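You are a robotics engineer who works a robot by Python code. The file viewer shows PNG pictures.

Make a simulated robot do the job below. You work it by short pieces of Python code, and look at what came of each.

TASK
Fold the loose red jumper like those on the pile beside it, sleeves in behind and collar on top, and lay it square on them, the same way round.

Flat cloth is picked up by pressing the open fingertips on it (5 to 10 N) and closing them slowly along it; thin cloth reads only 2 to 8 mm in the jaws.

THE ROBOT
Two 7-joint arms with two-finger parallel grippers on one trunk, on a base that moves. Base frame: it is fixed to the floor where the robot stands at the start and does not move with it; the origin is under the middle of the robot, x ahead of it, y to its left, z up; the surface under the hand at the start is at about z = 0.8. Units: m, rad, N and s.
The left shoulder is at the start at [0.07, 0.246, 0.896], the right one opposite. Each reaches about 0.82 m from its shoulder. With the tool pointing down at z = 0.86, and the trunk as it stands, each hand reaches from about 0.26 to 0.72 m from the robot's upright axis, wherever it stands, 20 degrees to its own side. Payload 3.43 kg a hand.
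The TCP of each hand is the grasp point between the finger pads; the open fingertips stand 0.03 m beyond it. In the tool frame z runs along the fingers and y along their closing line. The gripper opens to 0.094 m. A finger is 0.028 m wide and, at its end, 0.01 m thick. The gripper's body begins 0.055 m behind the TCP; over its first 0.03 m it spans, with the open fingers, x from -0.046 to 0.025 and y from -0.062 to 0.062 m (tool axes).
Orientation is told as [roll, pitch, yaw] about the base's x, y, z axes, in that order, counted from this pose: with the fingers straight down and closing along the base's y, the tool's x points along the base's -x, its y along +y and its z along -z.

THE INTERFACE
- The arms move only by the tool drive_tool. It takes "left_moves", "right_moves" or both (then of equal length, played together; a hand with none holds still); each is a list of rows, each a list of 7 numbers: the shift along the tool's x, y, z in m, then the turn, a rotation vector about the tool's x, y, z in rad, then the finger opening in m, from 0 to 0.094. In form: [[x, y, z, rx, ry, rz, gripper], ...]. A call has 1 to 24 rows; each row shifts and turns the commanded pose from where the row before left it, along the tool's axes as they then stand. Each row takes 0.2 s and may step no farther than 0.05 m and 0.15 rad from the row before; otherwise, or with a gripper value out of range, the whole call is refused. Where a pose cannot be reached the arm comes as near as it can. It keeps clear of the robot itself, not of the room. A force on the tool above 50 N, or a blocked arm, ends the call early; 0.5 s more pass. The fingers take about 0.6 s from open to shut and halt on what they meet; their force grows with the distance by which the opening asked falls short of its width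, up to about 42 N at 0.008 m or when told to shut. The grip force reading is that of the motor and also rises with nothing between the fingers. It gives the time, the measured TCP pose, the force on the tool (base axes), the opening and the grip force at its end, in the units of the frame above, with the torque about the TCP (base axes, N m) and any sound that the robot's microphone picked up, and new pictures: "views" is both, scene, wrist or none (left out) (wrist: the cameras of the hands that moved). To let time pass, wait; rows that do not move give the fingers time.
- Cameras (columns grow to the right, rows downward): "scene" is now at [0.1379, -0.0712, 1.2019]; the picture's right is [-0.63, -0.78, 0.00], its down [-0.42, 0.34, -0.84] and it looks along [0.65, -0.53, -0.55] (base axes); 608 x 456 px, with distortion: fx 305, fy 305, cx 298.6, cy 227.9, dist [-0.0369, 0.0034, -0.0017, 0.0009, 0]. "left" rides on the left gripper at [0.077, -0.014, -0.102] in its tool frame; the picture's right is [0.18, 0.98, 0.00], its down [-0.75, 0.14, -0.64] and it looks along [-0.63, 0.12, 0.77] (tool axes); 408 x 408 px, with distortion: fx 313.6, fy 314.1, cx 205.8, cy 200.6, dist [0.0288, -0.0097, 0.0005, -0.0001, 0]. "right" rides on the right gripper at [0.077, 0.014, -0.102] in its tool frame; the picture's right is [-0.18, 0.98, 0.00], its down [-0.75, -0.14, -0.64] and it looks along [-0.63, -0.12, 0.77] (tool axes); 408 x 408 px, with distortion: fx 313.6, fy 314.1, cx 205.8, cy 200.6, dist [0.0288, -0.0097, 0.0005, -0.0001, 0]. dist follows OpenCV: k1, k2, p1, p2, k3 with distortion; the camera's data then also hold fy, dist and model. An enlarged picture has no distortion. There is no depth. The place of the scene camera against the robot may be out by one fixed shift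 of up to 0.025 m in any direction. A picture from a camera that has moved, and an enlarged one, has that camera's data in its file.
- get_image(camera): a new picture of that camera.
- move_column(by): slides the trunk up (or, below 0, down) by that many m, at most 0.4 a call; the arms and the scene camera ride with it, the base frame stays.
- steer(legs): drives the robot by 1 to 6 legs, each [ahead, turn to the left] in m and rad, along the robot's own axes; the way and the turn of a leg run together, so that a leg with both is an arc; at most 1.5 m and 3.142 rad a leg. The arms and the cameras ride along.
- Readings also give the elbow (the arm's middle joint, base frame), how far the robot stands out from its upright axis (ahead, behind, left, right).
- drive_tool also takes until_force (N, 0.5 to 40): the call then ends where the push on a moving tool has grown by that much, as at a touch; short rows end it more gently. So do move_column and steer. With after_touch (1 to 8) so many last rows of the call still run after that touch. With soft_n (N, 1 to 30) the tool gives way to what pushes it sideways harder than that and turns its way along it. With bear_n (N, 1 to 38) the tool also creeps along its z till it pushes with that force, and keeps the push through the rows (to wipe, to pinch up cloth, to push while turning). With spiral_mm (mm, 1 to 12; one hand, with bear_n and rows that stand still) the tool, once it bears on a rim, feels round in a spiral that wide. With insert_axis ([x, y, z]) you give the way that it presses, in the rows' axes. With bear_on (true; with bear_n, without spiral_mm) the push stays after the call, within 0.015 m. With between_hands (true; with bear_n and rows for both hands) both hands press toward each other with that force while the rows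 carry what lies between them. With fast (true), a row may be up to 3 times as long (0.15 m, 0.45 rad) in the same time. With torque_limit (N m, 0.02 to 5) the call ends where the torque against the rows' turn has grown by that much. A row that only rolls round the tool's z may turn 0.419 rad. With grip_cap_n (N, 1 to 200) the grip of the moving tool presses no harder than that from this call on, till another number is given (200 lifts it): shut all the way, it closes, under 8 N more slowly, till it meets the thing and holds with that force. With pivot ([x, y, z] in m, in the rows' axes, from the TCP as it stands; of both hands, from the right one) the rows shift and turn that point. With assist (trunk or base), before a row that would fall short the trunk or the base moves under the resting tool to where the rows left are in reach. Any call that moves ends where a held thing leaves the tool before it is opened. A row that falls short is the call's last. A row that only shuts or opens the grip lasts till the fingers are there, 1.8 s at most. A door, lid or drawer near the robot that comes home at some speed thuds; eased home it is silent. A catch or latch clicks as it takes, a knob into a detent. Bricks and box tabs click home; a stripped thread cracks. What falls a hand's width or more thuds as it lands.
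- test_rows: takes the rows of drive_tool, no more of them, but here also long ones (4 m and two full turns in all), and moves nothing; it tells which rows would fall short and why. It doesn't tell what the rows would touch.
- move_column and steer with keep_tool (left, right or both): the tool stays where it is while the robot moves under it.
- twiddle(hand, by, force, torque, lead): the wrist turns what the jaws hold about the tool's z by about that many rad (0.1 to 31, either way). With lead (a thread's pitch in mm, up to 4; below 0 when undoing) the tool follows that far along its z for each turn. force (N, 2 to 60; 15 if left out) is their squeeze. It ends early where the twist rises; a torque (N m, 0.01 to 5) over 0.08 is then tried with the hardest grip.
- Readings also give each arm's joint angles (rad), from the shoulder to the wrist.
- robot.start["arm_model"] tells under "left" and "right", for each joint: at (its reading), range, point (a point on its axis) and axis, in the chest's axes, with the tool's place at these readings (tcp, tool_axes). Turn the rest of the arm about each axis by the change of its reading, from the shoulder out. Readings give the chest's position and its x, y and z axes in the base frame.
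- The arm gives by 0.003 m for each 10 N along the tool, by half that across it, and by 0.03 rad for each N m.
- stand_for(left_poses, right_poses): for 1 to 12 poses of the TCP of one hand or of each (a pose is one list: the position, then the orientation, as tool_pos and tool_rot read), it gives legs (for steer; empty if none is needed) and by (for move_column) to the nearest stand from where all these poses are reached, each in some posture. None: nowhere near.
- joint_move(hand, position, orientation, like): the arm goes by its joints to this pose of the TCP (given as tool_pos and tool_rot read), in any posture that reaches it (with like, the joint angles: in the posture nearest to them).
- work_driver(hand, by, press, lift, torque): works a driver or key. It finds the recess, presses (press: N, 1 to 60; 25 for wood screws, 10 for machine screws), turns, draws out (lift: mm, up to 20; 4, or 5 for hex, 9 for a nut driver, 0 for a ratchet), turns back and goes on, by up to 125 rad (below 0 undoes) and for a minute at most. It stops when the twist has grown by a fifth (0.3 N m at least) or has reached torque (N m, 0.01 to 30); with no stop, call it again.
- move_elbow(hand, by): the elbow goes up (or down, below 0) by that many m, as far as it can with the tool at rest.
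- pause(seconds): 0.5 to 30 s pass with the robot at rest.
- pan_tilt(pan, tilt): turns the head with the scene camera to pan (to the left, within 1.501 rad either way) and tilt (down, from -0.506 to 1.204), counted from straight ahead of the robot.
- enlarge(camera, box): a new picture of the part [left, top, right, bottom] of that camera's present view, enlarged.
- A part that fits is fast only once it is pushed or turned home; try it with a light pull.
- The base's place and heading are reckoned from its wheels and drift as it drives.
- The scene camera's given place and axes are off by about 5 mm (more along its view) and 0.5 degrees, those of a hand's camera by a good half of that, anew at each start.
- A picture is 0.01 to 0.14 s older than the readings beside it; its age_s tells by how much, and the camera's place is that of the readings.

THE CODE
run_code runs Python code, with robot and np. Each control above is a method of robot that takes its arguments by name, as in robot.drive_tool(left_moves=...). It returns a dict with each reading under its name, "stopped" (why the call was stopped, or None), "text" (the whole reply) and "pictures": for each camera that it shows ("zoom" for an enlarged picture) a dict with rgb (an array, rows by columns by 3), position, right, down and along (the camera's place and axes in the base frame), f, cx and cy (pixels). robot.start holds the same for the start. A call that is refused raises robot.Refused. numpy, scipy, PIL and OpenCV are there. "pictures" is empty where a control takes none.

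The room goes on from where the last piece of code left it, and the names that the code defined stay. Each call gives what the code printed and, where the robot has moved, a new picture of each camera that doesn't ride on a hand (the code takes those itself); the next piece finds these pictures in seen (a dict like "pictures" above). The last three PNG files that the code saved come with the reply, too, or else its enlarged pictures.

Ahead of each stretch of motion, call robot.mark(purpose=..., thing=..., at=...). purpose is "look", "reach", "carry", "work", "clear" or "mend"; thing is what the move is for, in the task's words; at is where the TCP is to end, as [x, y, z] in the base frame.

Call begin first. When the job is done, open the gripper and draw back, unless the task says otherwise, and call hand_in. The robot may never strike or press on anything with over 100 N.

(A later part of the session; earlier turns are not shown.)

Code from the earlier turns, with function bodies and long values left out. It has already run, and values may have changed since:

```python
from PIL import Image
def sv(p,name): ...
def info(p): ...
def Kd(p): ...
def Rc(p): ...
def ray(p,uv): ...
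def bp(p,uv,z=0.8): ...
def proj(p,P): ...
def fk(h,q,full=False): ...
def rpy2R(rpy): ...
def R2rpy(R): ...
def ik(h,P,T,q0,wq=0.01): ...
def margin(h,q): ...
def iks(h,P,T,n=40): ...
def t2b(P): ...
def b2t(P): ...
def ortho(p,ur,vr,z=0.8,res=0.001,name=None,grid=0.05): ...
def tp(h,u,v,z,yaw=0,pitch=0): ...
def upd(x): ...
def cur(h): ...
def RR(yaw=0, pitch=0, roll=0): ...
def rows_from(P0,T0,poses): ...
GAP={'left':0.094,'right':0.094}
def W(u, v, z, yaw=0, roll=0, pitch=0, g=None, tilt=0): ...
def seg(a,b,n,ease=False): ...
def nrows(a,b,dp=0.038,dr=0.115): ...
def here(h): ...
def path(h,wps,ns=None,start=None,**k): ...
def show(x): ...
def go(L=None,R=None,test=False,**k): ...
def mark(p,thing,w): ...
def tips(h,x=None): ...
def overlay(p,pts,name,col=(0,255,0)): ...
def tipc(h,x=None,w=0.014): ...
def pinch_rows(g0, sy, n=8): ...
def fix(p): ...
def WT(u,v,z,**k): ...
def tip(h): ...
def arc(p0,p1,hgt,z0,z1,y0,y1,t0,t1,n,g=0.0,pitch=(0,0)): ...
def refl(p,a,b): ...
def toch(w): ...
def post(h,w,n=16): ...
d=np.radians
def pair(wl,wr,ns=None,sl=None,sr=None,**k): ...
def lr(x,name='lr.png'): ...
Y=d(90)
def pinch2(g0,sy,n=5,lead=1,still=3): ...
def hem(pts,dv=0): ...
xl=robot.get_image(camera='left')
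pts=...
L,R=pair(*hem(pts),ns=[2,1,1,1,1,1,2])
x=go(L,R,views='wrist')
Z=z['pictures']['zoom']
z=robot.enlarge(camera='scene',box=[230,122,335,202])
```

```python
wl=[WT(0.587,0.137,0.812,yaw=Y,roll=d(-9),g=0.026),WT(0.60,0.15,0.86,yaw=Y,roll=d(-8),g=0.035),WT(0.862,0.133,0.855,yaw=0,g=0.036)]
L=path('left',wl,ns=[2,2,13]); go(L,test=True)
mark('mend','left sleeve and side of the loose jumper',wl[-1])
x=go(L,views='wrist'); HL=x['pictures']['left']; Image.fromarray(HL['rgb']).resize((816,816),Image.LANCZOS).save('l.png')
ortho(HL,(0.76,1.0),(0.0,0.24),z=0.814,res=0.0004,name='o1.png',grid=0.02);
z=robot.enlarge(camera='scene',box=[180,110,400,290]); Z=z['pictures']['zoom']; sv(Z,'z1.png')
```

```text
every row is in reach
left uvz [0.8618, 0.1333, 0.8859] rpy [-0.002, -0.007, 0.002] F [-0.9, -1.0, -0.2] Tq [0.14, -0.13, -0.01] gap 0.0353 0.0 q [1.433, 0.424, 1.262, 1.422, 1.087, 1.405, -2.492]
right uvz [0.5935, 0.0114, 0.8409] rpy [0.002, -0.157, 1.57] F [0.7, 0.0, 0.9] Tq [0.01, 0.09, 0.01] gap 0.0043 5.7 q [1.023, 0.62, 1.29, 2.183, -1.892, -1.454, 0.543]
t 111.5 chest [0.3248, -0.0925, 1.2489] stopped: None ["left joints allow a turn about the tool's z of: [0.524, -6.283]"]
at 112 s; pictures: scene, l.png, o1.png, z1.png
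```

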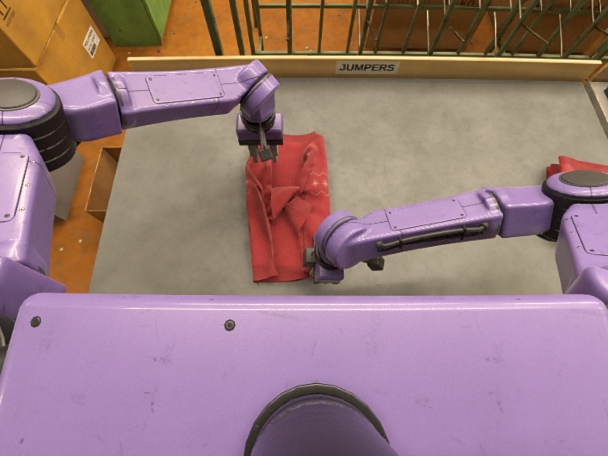

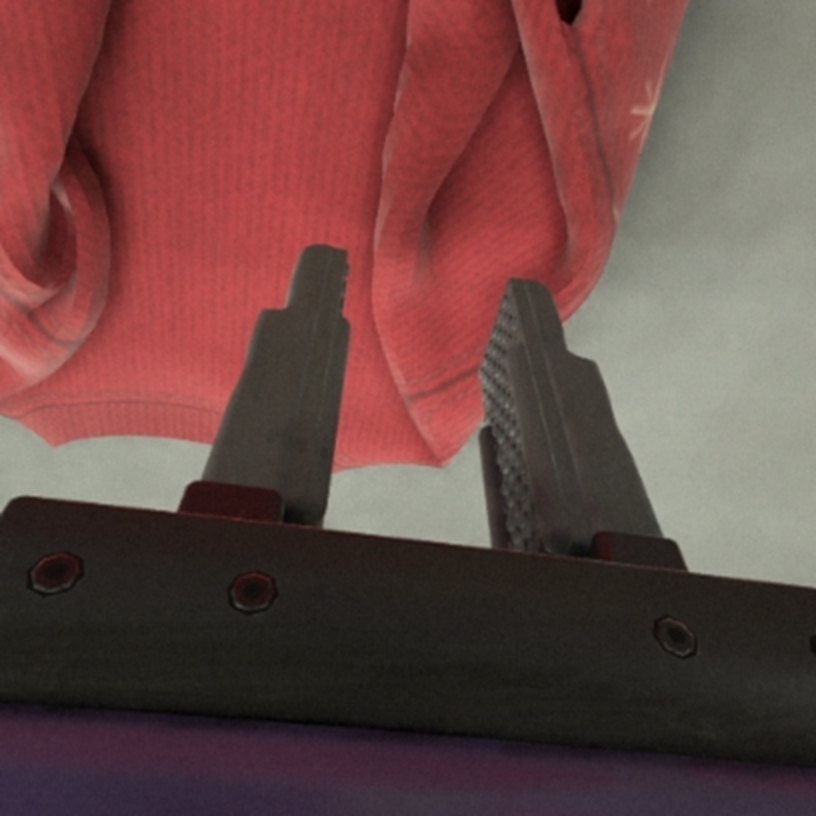

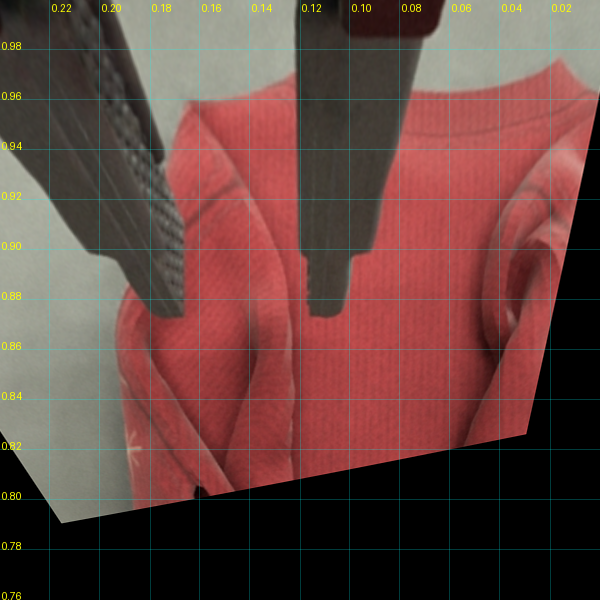

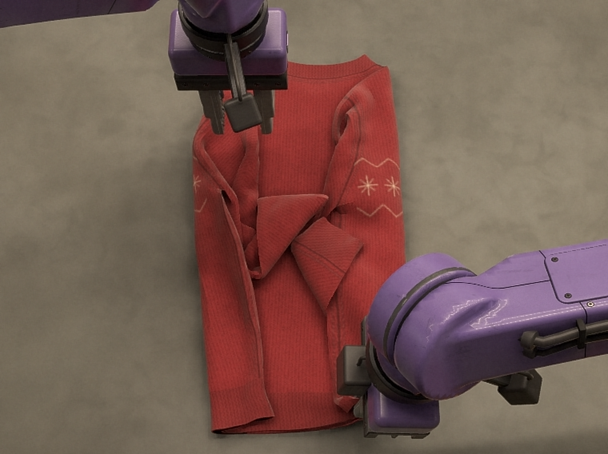

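```python
L=path('left',[WT(0.86,0.134,0.8085,g=0.036)],ns=[4])
x=go(L)
x=upd(robot.drive_tool(left_moves=pinch2(0.036,1,still=1),views='wrist')); GAP['left']=0; show(x); print(tip('left'))
Image.fromarray(x['pictures']['left']['rgb']).resize((816,816),Image.LANCZOS).save('l.png')
```

```text
left uvz [0.8599, 0.1343, 0.8383] rpy [0.0, 0.005, 0.002] F [-0.5, -1.8, -0.6] Tq [0.25, -0.08, 0.0] gap 0.0353 0.0 q [1.344, 0.379, 1.241, 1.319, 1.087, 1.326, -2.498]
right uvz [0.5936, 0.0113, 0.8409] rpy [0.003, -0.157, 1.57] F [0.7, 0.3, 1.0] Tq [-0.02, 0.08, 0.01] gap 0.0043 5.5 q [1.023, 0.62, 1.29, 2.183, -1.892, -1.454, 0.543]
t 112.8 chest [0.325, -0.0928, 1.2489] stopped: None ["left joints allow a turn about the tool's z of: [0.524, -6.283]"]
left uvz [0.8607, 0.1493, 0.8388] rpy [0.0, 0.005, 0.001] F [-0.9, -1.8, -0.3] Tq [0.17, -0.11, -0.02] gap 0.0025 41.8 q [1.351, 0.417, 1.234, 1.342, 1.091, 1.318, -2.512]
right uvz [0.5935, 0.0113, 0.8409] rpy [0.002, -0.157, 1.57] F [0.7, -0.1, 0.8] Tq [0.03, 0.08, 0.01] gap 0.0043 5.3 q [1.023, 0.62, 1.29, 2.183, -1.892, -1.454, 0.543]
t 114.6 chest [0.3247, -0.0926, 1.2489] stopped: None ["left joints allow a turn about the tool's z of: [0.524, -6.283]"]
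[0.86056635 0.14929867 0.80880037]
at 115 s; pictures: scene, l.png
```

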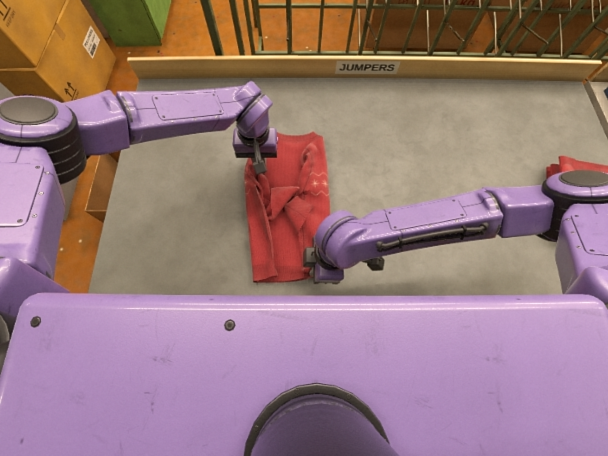

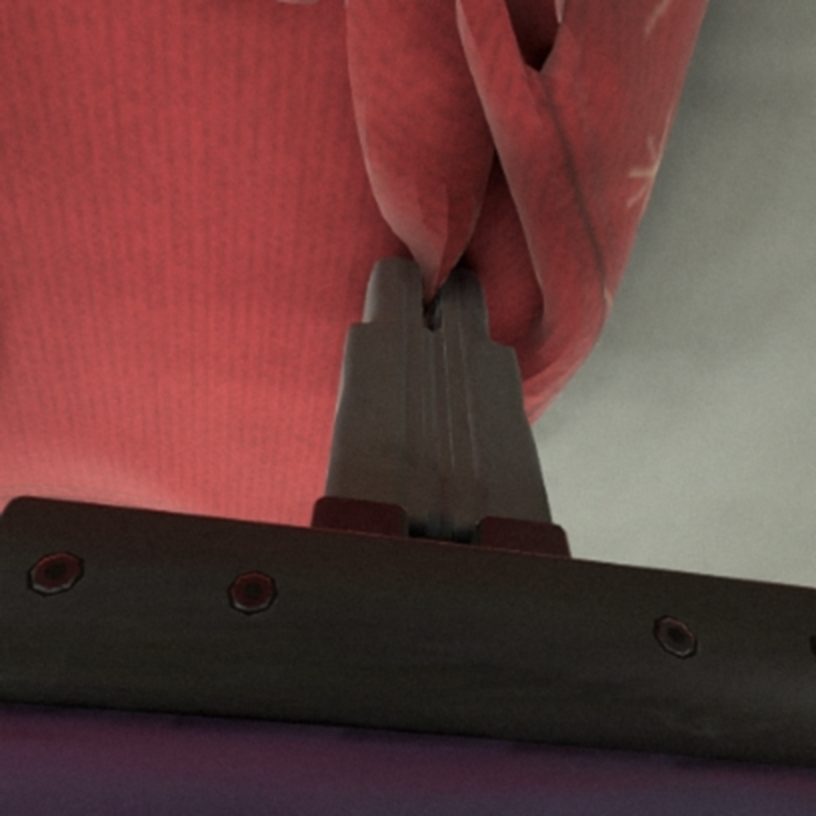

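```python
wl=[WT(0.86,0.142,0.825,tilt=d(4),g=0),WT(0.86,0.11,0.838,tilt=d(14),g=0),WT(0.86,0.068,0.828,tilt=d(28),g=0)]
L=path('left',wl,ns=[2,3,4]); go(L,test=True)
mark('mend','left sleeve and side of the loose jumper',wl[-1])
x=go(L,views='wrist'); HL=x['pictures']['left']; Image.fromarray(HL['rgb']).resize((816,816),Image.LANCZOS).save('l.png')
z=robot.enlarge(camera='scene',box=[180,110,400,290]); Z=z['pictures']['zoom']; sv(Z,'z1.png')
ortho(fix(Z),(0.53,1.05),(-0.2,0.32),z=0.81,res=0.0007,name='o1.png');
```

```text
every row is in reach
left uvz [0.8591, 0.0542, 0.8541] rpy [0.487, -0.002, -0.001] F [-0.3, -2.3, 0.5] Tq [0.24, 0.02, 0.02] gap 0.0025 42.0 q [1.365, -0.257, 0.974, 0.726, 1.035, 1.787, -2.635]
right uvz [0.5935, 0.0115, 0.8409] rpy [0.002, -0.157, 1.57] F [0.2, 0.2, 0.5] Tq [0.0, 0.01, 0.01] gap 0.0043 5.1 q [1.025, 0.62, 1.29, 2.183, -1.892, -1.454, 0.543]
t 117.0 chest [0.3249, -0.0924, 1.2489] stopped: None ["left joints allow a turn about the tool's z of: [0.349, -5.934]"]
at 117 s; pictures: scene, l.png, z1.png, o1.png
```

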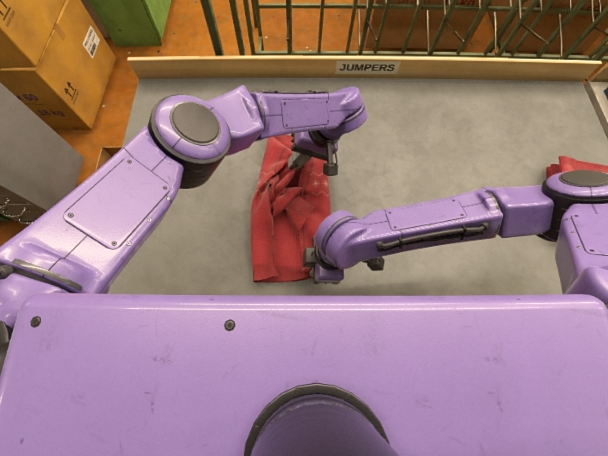

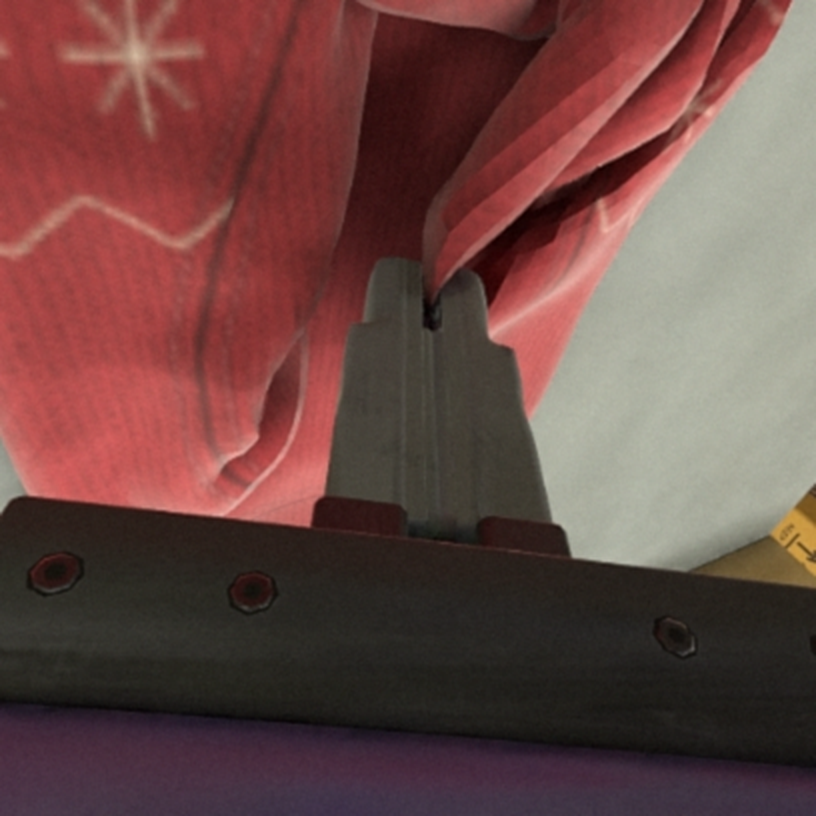

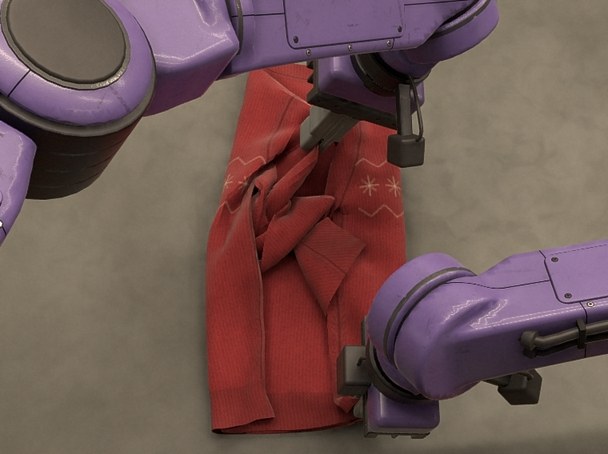

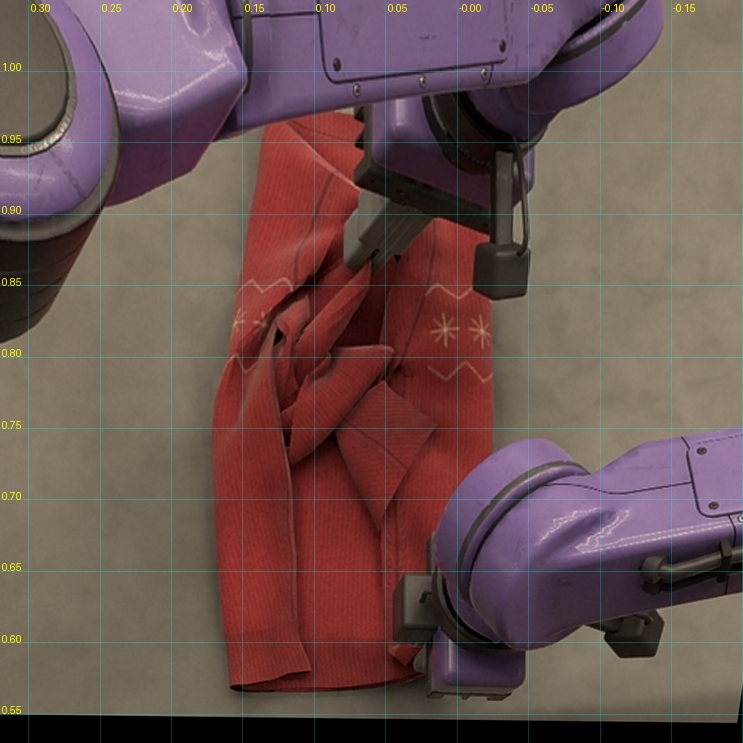

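```python
wl=[WT(0.868,0.082,0.823,tilt=d(26),g=0),WT(0.868,0.084,0.826,tilt=d(22),g=0.022),WT(0.866,0.066,0.845,tilt=d(18),g=0.024),WT(0.84,0.08,0.885,yaw=d(15),tilt=d(8),g=0.036),WT(0.66,0.17,0.88,yaw=d(80),roll=d(-7),g=0.036),WT(0.581,0.137,0.842,yaw=Y,roll=d(-9),g=0.036)]
L=path('left',wl,ns=[2,3,2,3,9,4]); go(L,test=True)
mark('mend','left sleeve and side of the loose jumper',wl[-1])
x=go(L,views='wrist'); HL=x['pictures']['left']
ortho(HL,(0.50,0.72),(-0.05,0.21),z=0.806,res=0.0005,name='o2.png',grid=0.02)
z=robot.enlarge(camera='scene',box=[200,115,380,250]); Z=z['pictures']['zoom']; sv(Z,'z1.png')
ortho(fix(Z),(0.63,1.05),(-0.12,0.26),z=0.81,res=0.0006,name='o1.png');
```

```text
every row is in reach
left uvz [0.5813, 0.142, 0.8724] rpy [0.0, 0.154, 1.571] F [-0.1, -1.1, -1.1] Tq [0.13, -0.01, -0.01] gap 0.036 0.0 q [1.056, 0.873, 1.292, 2.396, 0.4, 1.473, -0.337]
right uvz [0.5935, 0.0113, 0.8408] rpy [0.002, -0.157, 1.57] F [0.1, 0.5, -0.1] Tq [-0.01, -0.02, -0.02] gap 0.0043 5.2 q [1.025, 0.62, 1.292, 2.185, -1.89, -1.456, 0.543]
t 122.3 chest [0.3248, -0.0925, 1.2481] stopped: None ["left joints allow a turn about the tool's z of: [4.887, -4.538]"]
at 122 s; pictures: scene, o2.png, z1.png, o1.png
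```

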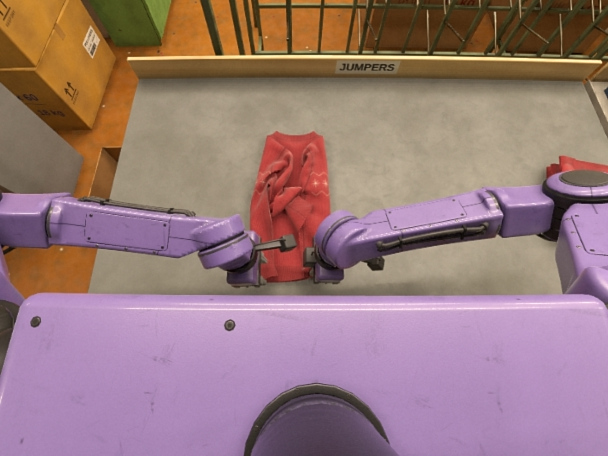

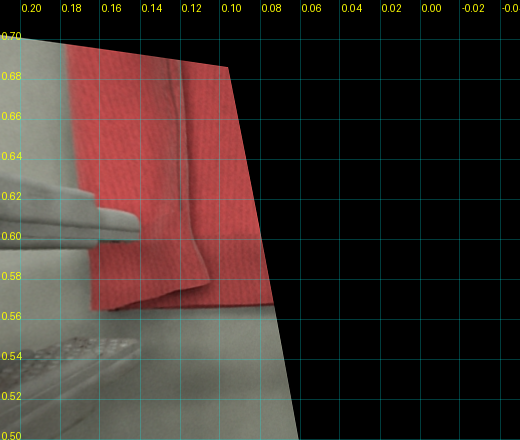

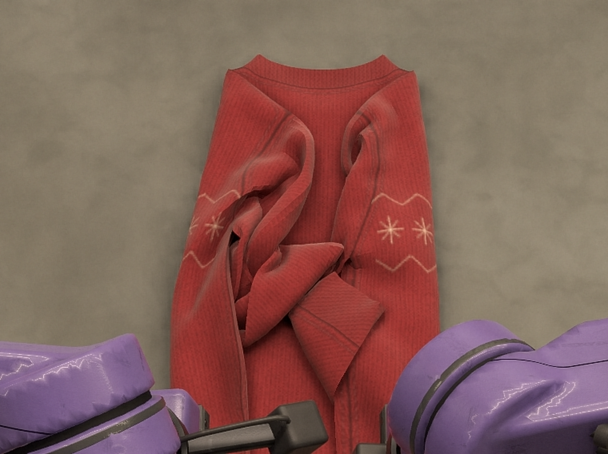

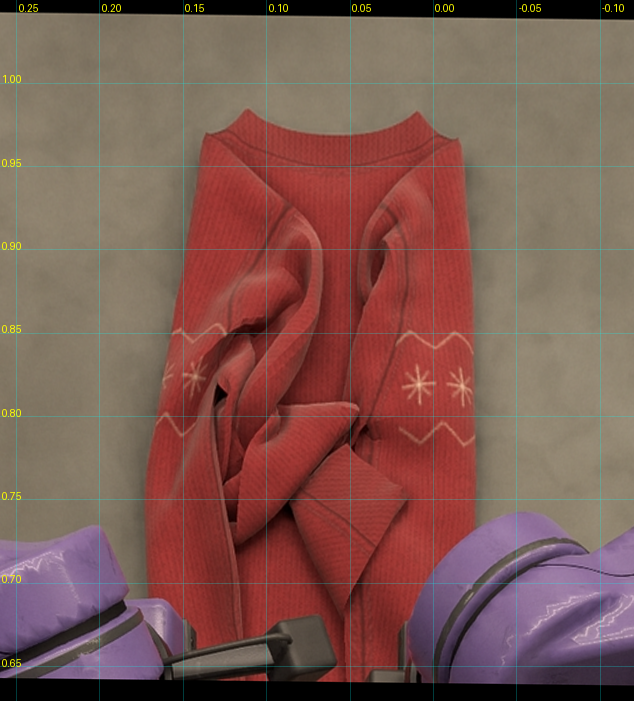

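```python
wl=WT(0.579,0.137,0.808,yaw=Y,roll=d(-8),g=0.036)
mark('reach','hem of the loose jumper',wl)
x=go(path('left',[wl],ns=[3]))
robot.mark(purpose='work',thing='hem of the loose jumper',at=t2b([0.594,0.14,0.835]).tolist())
x=upd(robot.drive_tool(left_moves=pinch2(0.036,-1),bear_n=7,views='wrist')); GAP['left']=0; show(x)
print(tip('left'),tip('right'))
pts=[(0.597,0.825,0,0),(0.604,0.85,1,0),(0.616,0.878,2,0),(0.634,0.905,4,0),(0.657,0.928,6,0),(0.683,0.945,8,0),(0.71,0.955,10,0)]
L,R=pair(*hem(pts),ns=[2,1,1,1,1,1,2]); go(L,R,test=True)
mark('work','hem of the loose jumper',L[-1])
x=go(L,R,views='wrist'); lr(x)
z=robot.enlarge(camera='scene',box=[200,110,400,290]); Z=z['pictures']['zoom']; sv(Z,'z1.png')
```

```text
left uvz [0.5793, 0.1412, 0.8367] rpy [0.002, 0.136, 1.57] F [0.5, -1.8, 0.1] Tq [0.2, 0.01, -0.01] gap 0.0362 0.1 q [1.005, 0.826, 1.244, 2.306, 0.349, 1.419, -0.312]
right uvz [0.5935, 0.0113, 0.8409] rpy [0.002, -0.157, 1.57] F [0.0, 0.2, 0.1] Tq [0.03, -0.02, -0.01] gap 0.0043 5.3 q [1.025, 0.62, 1.292, 2.185, -1.89, -1.456, 0.543]
t 123.4 chest [0.3248, -0.0927, 1.2481] stopped: None ["left joints allow a turn about the tool's z of: [4.887, -4.538]"]
left uvz [0.5928, 0.1397, 0.835] rpy [0.0, 0.134, 1.568] F [-1.4, 0.5, 8.2] Tq [0.14, 0.0, 0.01] gap 0.0041 7.1 q [1.021, 0.813, 1.258, 2.267, 0.393, 1.403, -0.339]
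right uvz [0.5929, 0.0113, 0.841] rpy [0.002, -0.157, 1.57] F [-0.1, 0.2, 0.0] Tq [0.07, -0.06, -0.02] gap 0.0043 5.2 q [1.025, 0.62, 1.292, 2.185, -1.89, -1.456, 0.543]
t 125.7 chest [0.3239, -0.0923, 1.2482] stopped: None ["left joints allow a turn about the tool's z of: [4.887, -4.538]"]
[0.59279842 0.1357388  0.80526894] [0.59281421 0.01596769 0.81136904]
every row is in reach
left uvz [0.7165, 0.1438, 0.9823] rpy [0.178, 0.161, 1.599] F [-1.0, -1.6, -2.0] Tq [0.14, -0.06, -0.04] gap 0.004 6.7 q [1.361, 0.817, 1.546, 2.068, 1.08, 1.651, -0.81]
right uvz [0.7152, 0.0115, 0.9851] rpy [0.176, -0.157, 1.542] F [0.3, 0.6, 0.3] Tq [-0.03, -0.03, 0.0] gap 0.0041 5.2 q [1.353, 0.602, 1.566, 1.965, -1.073, -1.681, 0.288]
t 128.1 chest [0.3248, -0.0926, 1.2486] stopped: None ["left joints allow a turn about the tool's z of: [2.269, -4.712]", "right joints allow a turn about the tool's z of: [4.189, -3.491]"]
at 128 s; pictures: scene, lr.png, z1.png
```

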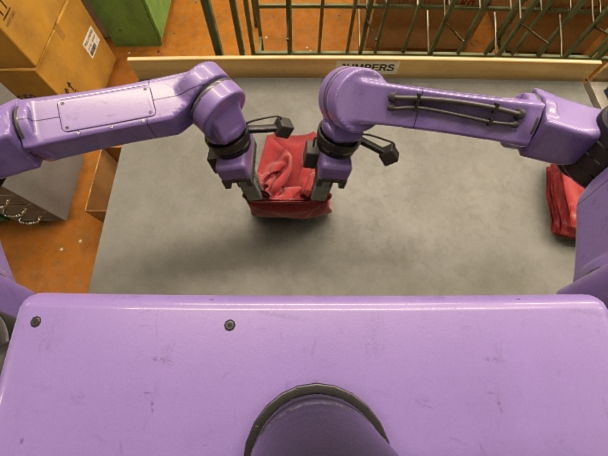

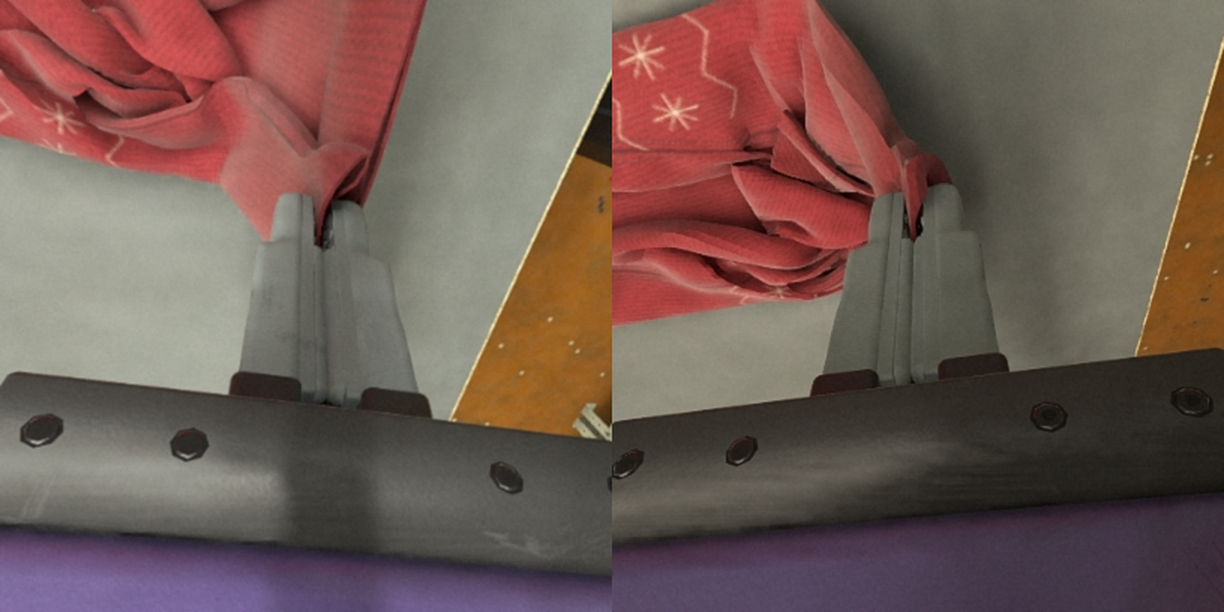

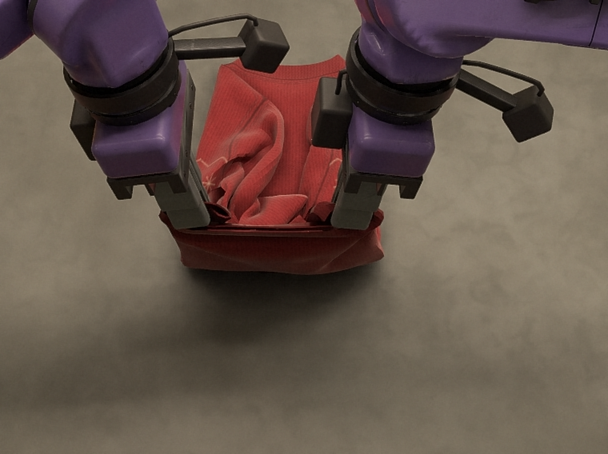

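```python
robot.mark(purpose='work',thing='hem of the loose jumper',at=t2b([0.848,0.142,0.981]).tolist())
x=upd(robot.steer(legs=[[0.13,0.0]])); print(x['robot x, y, heading'], b2t(x['robot x, y, heading'][:2]+[0]))
xl=robot.get_image(camera='left'); xr=robot.get_image(camera='right')
lr({'pictures':{'left':xl['pictures']['left'],'right':xr['pictures']['right']}})
z=robot.enlarge(camera='scene',box=[200,130,400,290]); Z=z['pictures']['zoom']
ortho(fix(Z),(0.68,1.08),(-0.14,0.28),z=0.808,res=0.0007,name='o1.png');print(tip('left'),tip('right'))
ortho(xr['pictures']['right'],(0.74,1.04),(-0.08,0.22),z=0.808,res=0.0006,name='o2.png',grid=0.02);
```

```text
[0.4442, -0.1504, -0.45] [0.46645995 0.04846556 0.        ]
[0.84139318 0.13538062 0.95334025] [0.84010942 0.01285215 0.95592154]
at 130 s; pictures: scene, lr.png, o1.png, o2.png
```

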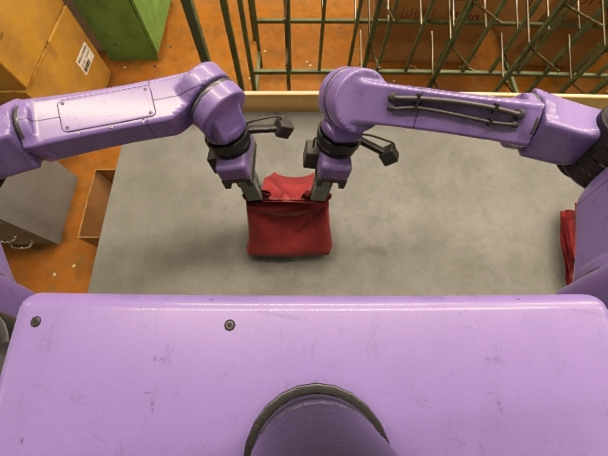

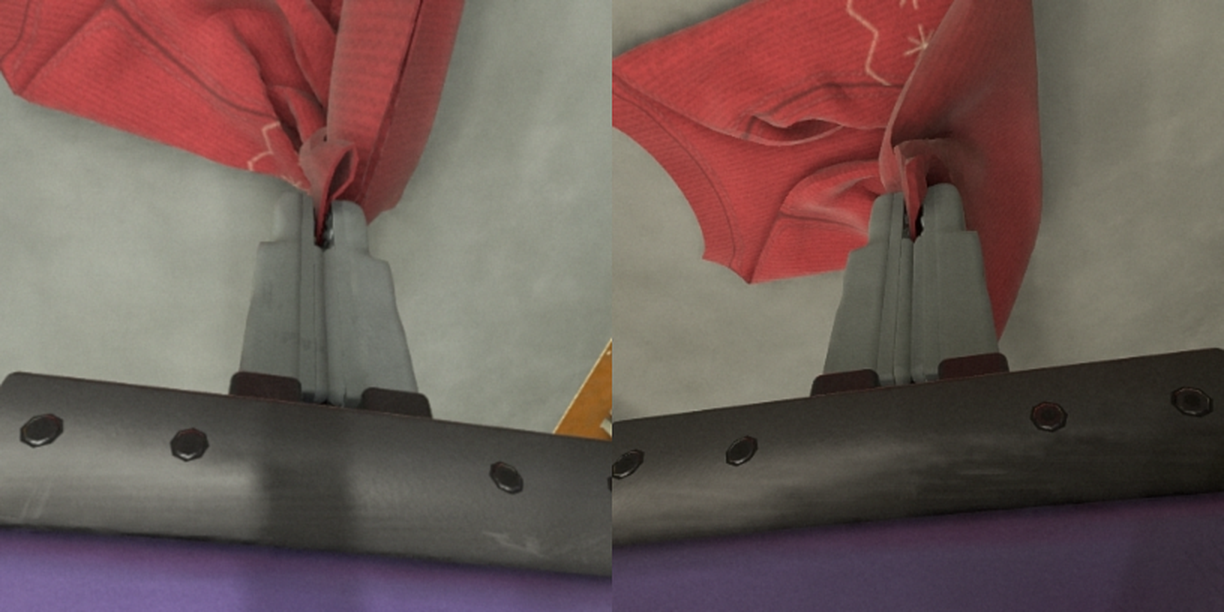

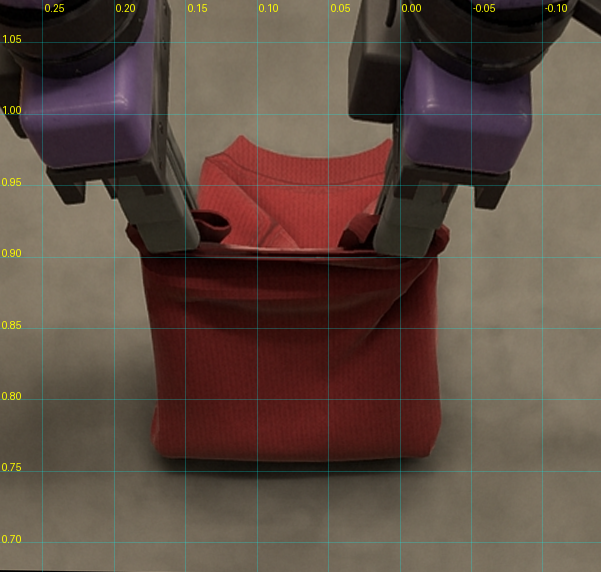

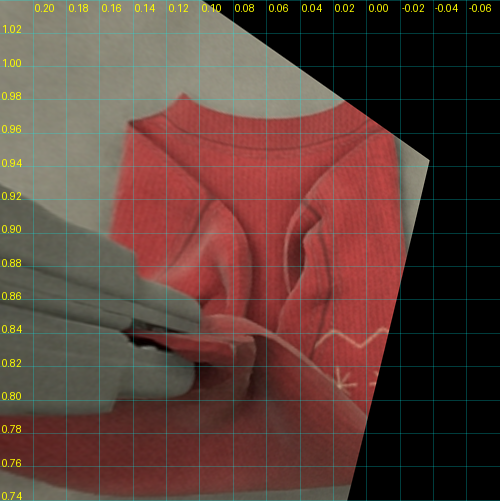

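```python
pts=[(0.875,0.940,14,0),(0.905,0.918,18,0),(0.93,0.89,22,0),(0.948,0.858,26,0),(0.958,0.828,30,0)]
wl=[];wr=[]
for i,p_ in enumerate(pts):
    a,b=hem([p_],dv=-0.004-0.010*(i+1)/5); wl+=a; wr+=b
L,R=pair(wl,wr,ns=[2,1,2,2,2]); go(L,R,test=True)
mark('work','hem of the loose jumper',L[-1])
x=go(L,R,views='wrist'); lr(x)
z=robot.enlarge(camera='scene',box=[200,130,400,290]); Z=z['pictures']['zoom']; sv(Z,'z1.png')
ortho(fix(Z),(0.68,1.08),(-0.14,0.28),z=0.82,res=0.0007,name='o1.png');print(tip('left'),tip('right'))
```

```text
every row is in reach
left uvz [0.9727, 0.127, 0.854] rpy [0.529, 0.136, 1.647] F [-1.7, -1.9, -3.2] Tq [0.25, 0.04, -0.17] gap 0.004 6.6 q [1.229, 0.232, 1.415, 0.85, 1.339, 1.824, -1.527]
right uvz [0.9731, -0.0027, 0.8532] rpy [0.534, -0.14, 1.491] F [0.7, 1.6, 0.5] Tq [-0.14, -0.01, 0.09] gap 0.0041 5.4 q [1.164, 0.072, 1.555, 0.675, -0.744, -1.918, -0.354]
t 132.6 chest [0.4423, -0.1493, 1.2485] stopped: None ["left joints allow a turn about the tool's z of: [1.396, -4.538]", "right joints allow a turn about the tool's z of: [3.665, -2.793]"]
[0.95785549 0.12239567 0.82833978] [0.95817173 0.0021239  0.82762931]
at 133 s; pictures: scene, lr.png, z1.png, o1.png
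```

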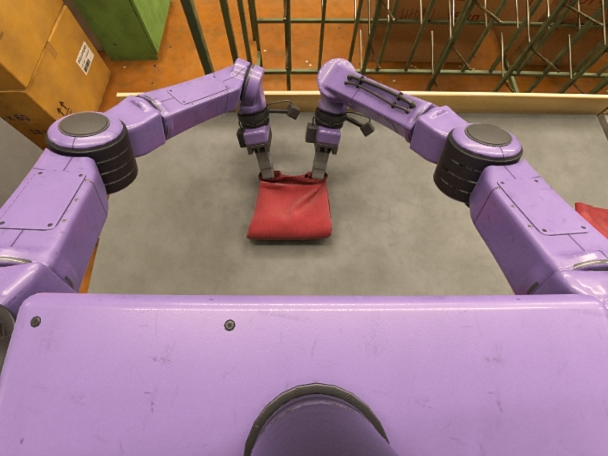

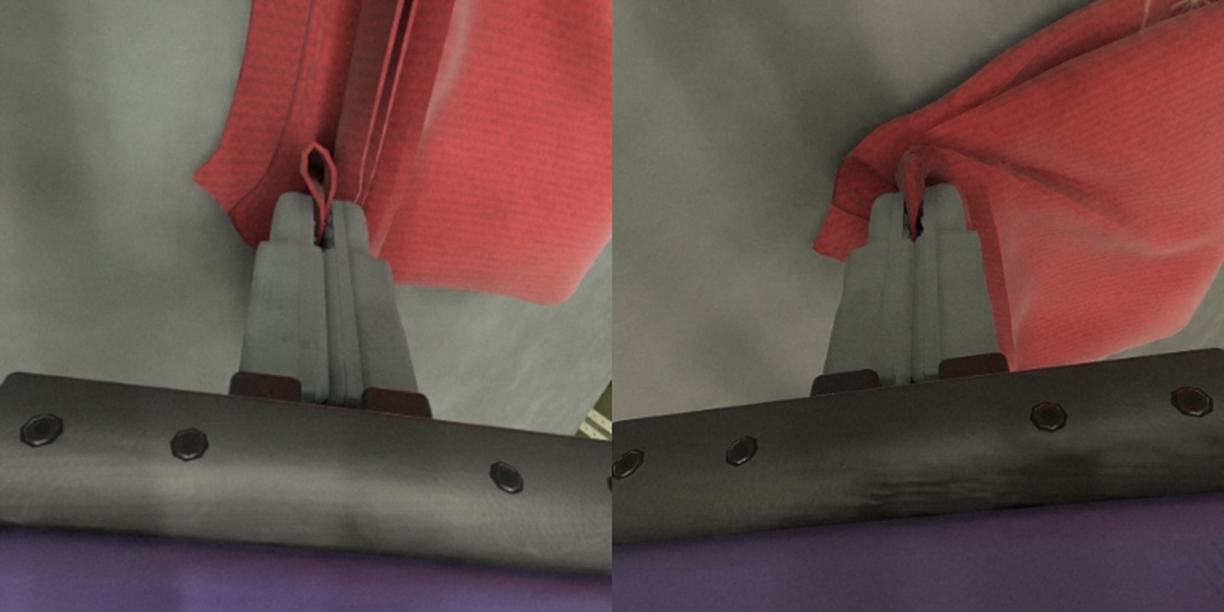

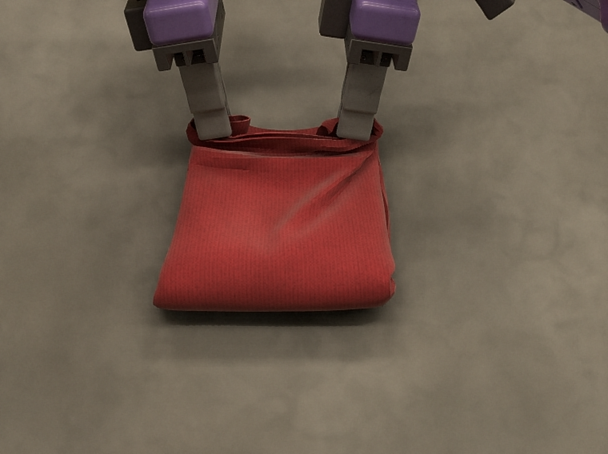

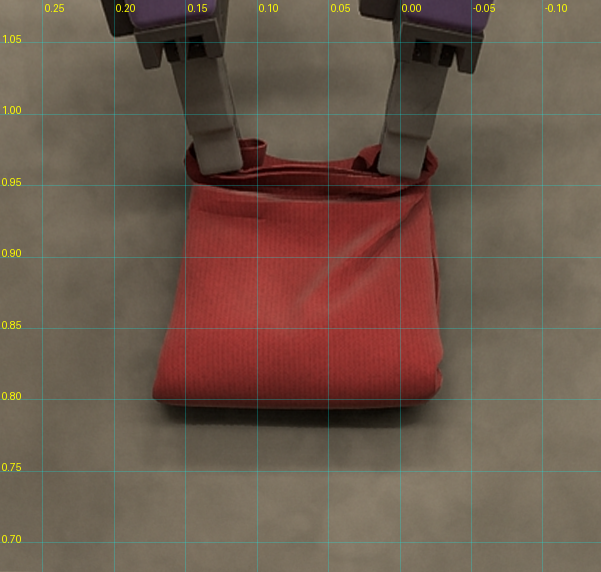

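```python
a,b=hem([(0.953,0.830,26,0.024),(0.998,0.827,12,0.024),(1.0,0.865,8,0.03)],dv=-0.014)
wl=a+[WT(0.985,0.07,0.885,yaw=d(145),pitch=d(6),g=0.045),WT(0.953,-0.005,0.868,yaw=d(180),roll=d(8),pitch=d(3),g=0.045)]
wr=b+[WT(0.86,-0.07,0.89,yaw=d(35),roll=d(8),g=0.045),WT(0.822,-0.018,0.878,yaw=0,roll=d(8),pitch=d(-3),g=0.045)]
L,R=pair(wl,wr,ns=[3,5,2,8,6]); go(L,R,test=True)
```

```text
every row is in reach
at 133 s; pictures: scene
```

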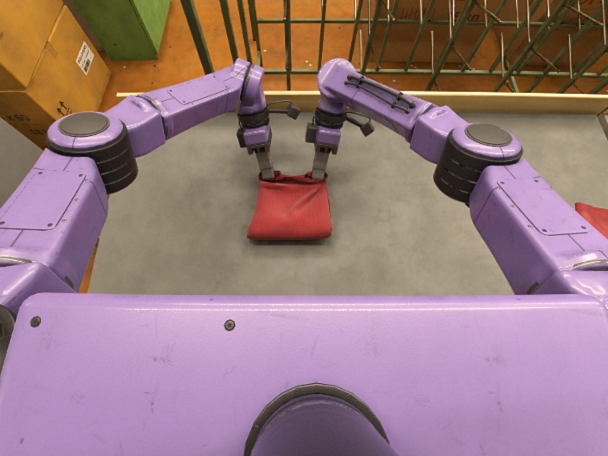

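```python
mark('clear','hem of the loose jumper',wl[2])
x=go(L[:10],R[:10],views='wrist'); lr(x,'lr0.png')
z=robot.enlarge(camera='scene',box=[220,150,360,255]); Z=z['pictures']['zoom']; sv(Z,'z1.png')
ortho(fix(Z),(0.72,1.05),(-0.1,0.24),z=0.82,res=0.0006,name='o1.png');
```

```text
left uvz [1.0051, 0.1283, 0.8937] rpy [0.143, 0.159, 1.594] F [-0.9, -1.0, -1.4] Tq [0.11, -0.09, -0.02] gap 0.0301 0.1 q [1.306, 0.443, 1.473, 1.272, 1.176, 1.511, -1.182]
right uvz [1.0046, -0.0023, 0.8944] rpy [0.134, -0.148, 1.547] F [0.2, 0.5, -0.7] Tq [-0.03, 0.0, 0.0] gap 0.0302 0.1 q [1.257, 0.312, 1.553, 1.182, -1.138, -1.58, -0.253]
t 135.3 chest [0.4432, -0.1495, 1.2483] stopped: None ["left joints allow a turn about the tool's z of: [1.745, -4.712]", "right joints allow a turn about the tool's z of: [4.189, -2.793]"]
at 135 s; pictures: scene, lr0.png, z1.png, o1.png
```

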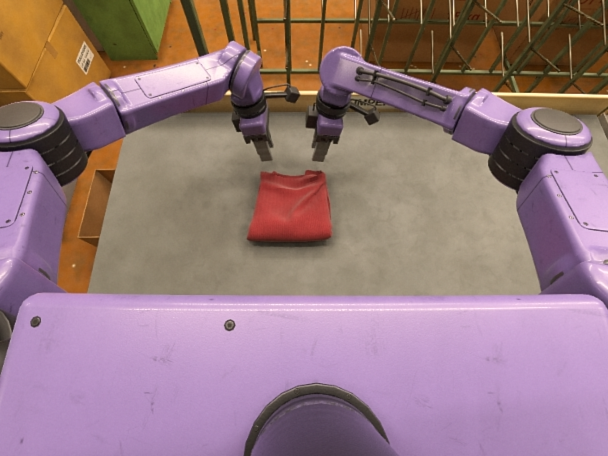

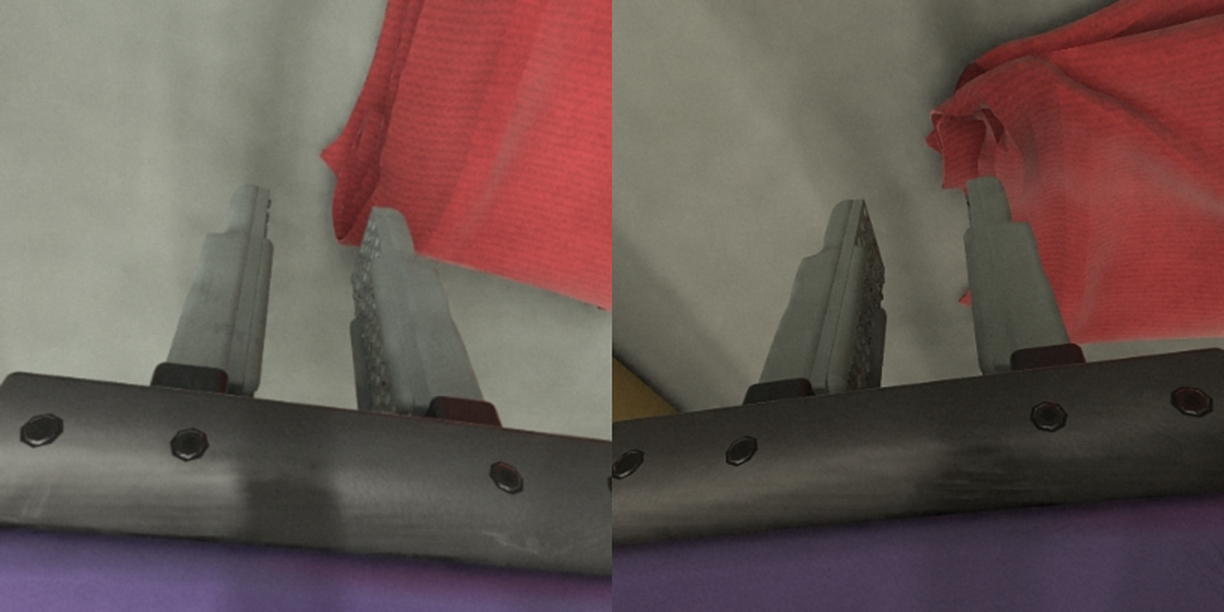

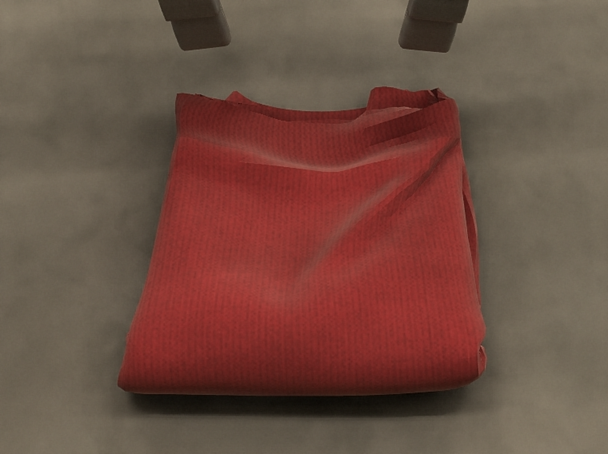

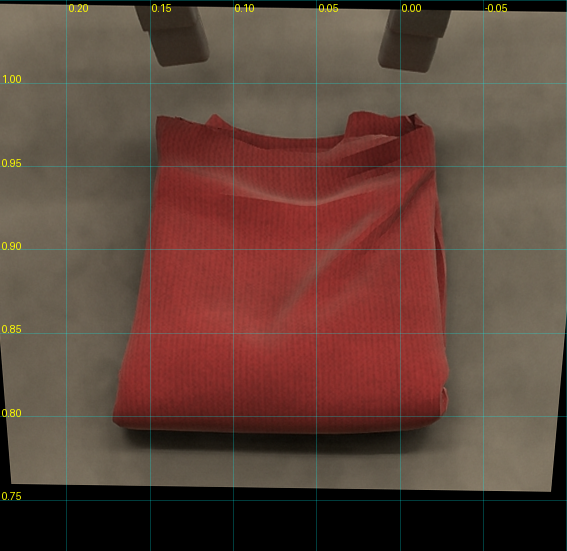

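```python
L,R=pair(wl[3:],wr[3:],ns=[8,6])
mark('reach','right edge of the folded jumper',wl[-1])
x=go(L,R,views='wrist'); lr(x); HL=x['pictures']['left']; HR=x['pictures']['right']
ortho(HL,(0.8,1.02),(-0.1,0.12),z=0.812,res=0.0005,name='o1.png',grid=0.02)
ortho(HR,(0.76,0.98),(-0.1,0.12),z=0.818,res=0.0005,name='o2.png',grid=0.02);
```

```text
left uvz [0.955, -0.009, 0.8973] rpy [-0.14, -0.056, -3.137] F [-0.9, -1.7, 0.6] Tq [0.22, -0.13, -0.03] gap 0.0461 0.1 q [1.285, -0.023, 1.463, 1.1, 0.782, 1.82, 0.606]
right uvz [0.8204, -0.0223, 0.9089] rpy [0.138, -0.052, 0.006] F [-0.6, 0.1, 0.3] Tq [0.02, -0.09, -0.01] gap 0.0454 0.1 q [1.325, 0.709, 1.326, 2.149, -1.592, -1.424, 1.902]
t 138.7 chest [0.4428, -0.1493, 1.2477] stopped: None ["left joints allow a turn about the tool's z of: [3.665, -3.142]", "right joints allow a turn about the tool's z of: [1.047, -4.887]"]
at 139 s; pictures: scene, lr.png, o1.png, o2.png
```

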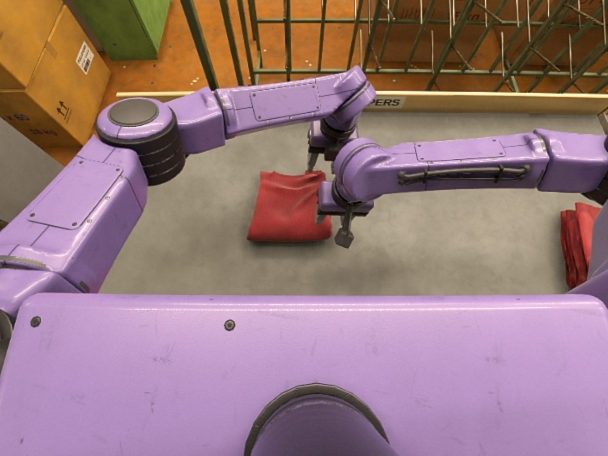

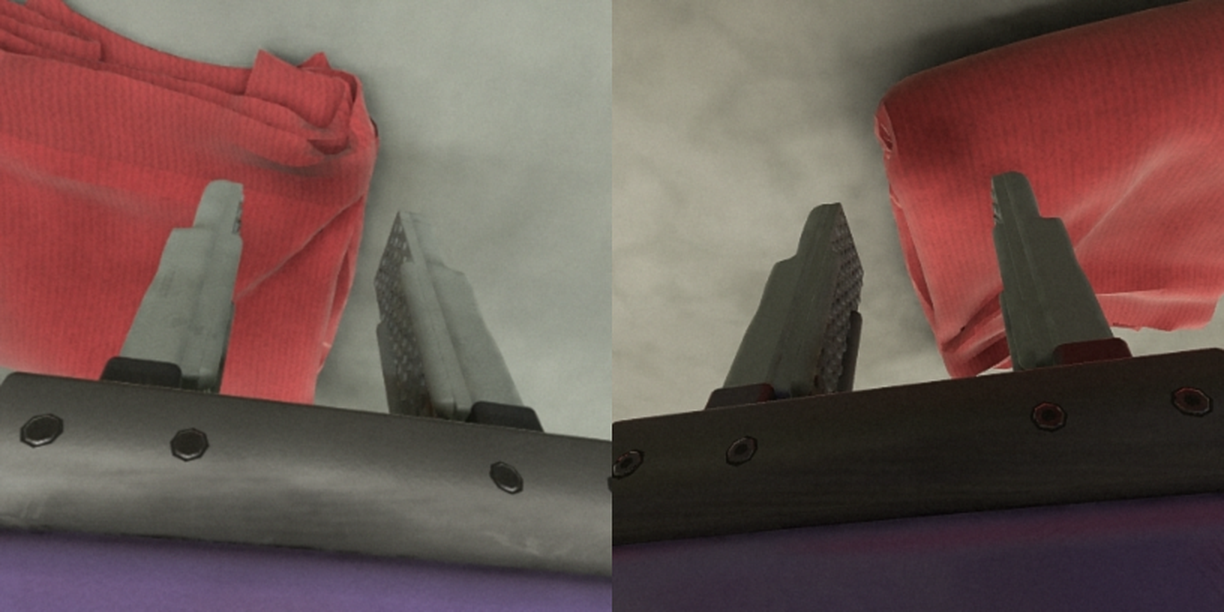

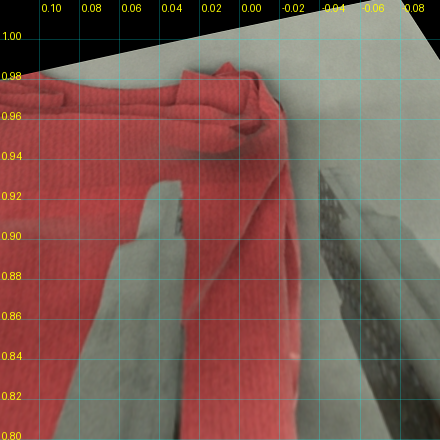

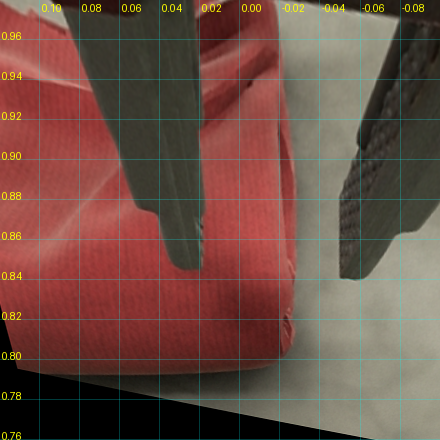

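```python
wl=WT(0.946,-0.011,0.811,yaw=d(180),roll=d(7),pitch=d(4),g=0.039); wr=WT(0.819,-0.012,0.814,yaw=0,roll=d(7),pitch=d(-4),g=0.042)
L,R=pair([wl],[wr],ns=[6]); go(L,R,test=True)
x=go(L,R,views='wrist'); lr(x,'lr0.png')
```

```text
every row is in reach
left uvz [0.9475, -0.0148, 0.8409] rpy [-0.124, -0.07, 3.135] F [-0.2, -1.6, 0.5] Tq [0.21, -0.03, -0.03] gap 0.04 0.2 q [1.171, -0.08, 1.447, 0.967, 0.771, 1.703, 0.599]
right uvz [0.8173, -0.0158, 0.8449] rpy [0.129, -0.066, -0.003] F [-0.9, -0.6, 6.0] Tq [0.15, -0.07, -0.01] gap 0.0421 0.0 q [1.203, 0.635, 1.265, 2.023, -1.782, -1.325, 1.897]
t 140.4 chest [0.4421, -0.1494, 1.2486] stopped: None ["left joints allow a turn about the tool's z of: [3.665, -2.793]", "right joints allow a turn about the tool's z of: [1.047, -5.061]"]
at 140 s; pictures: scene, lr0.png
```

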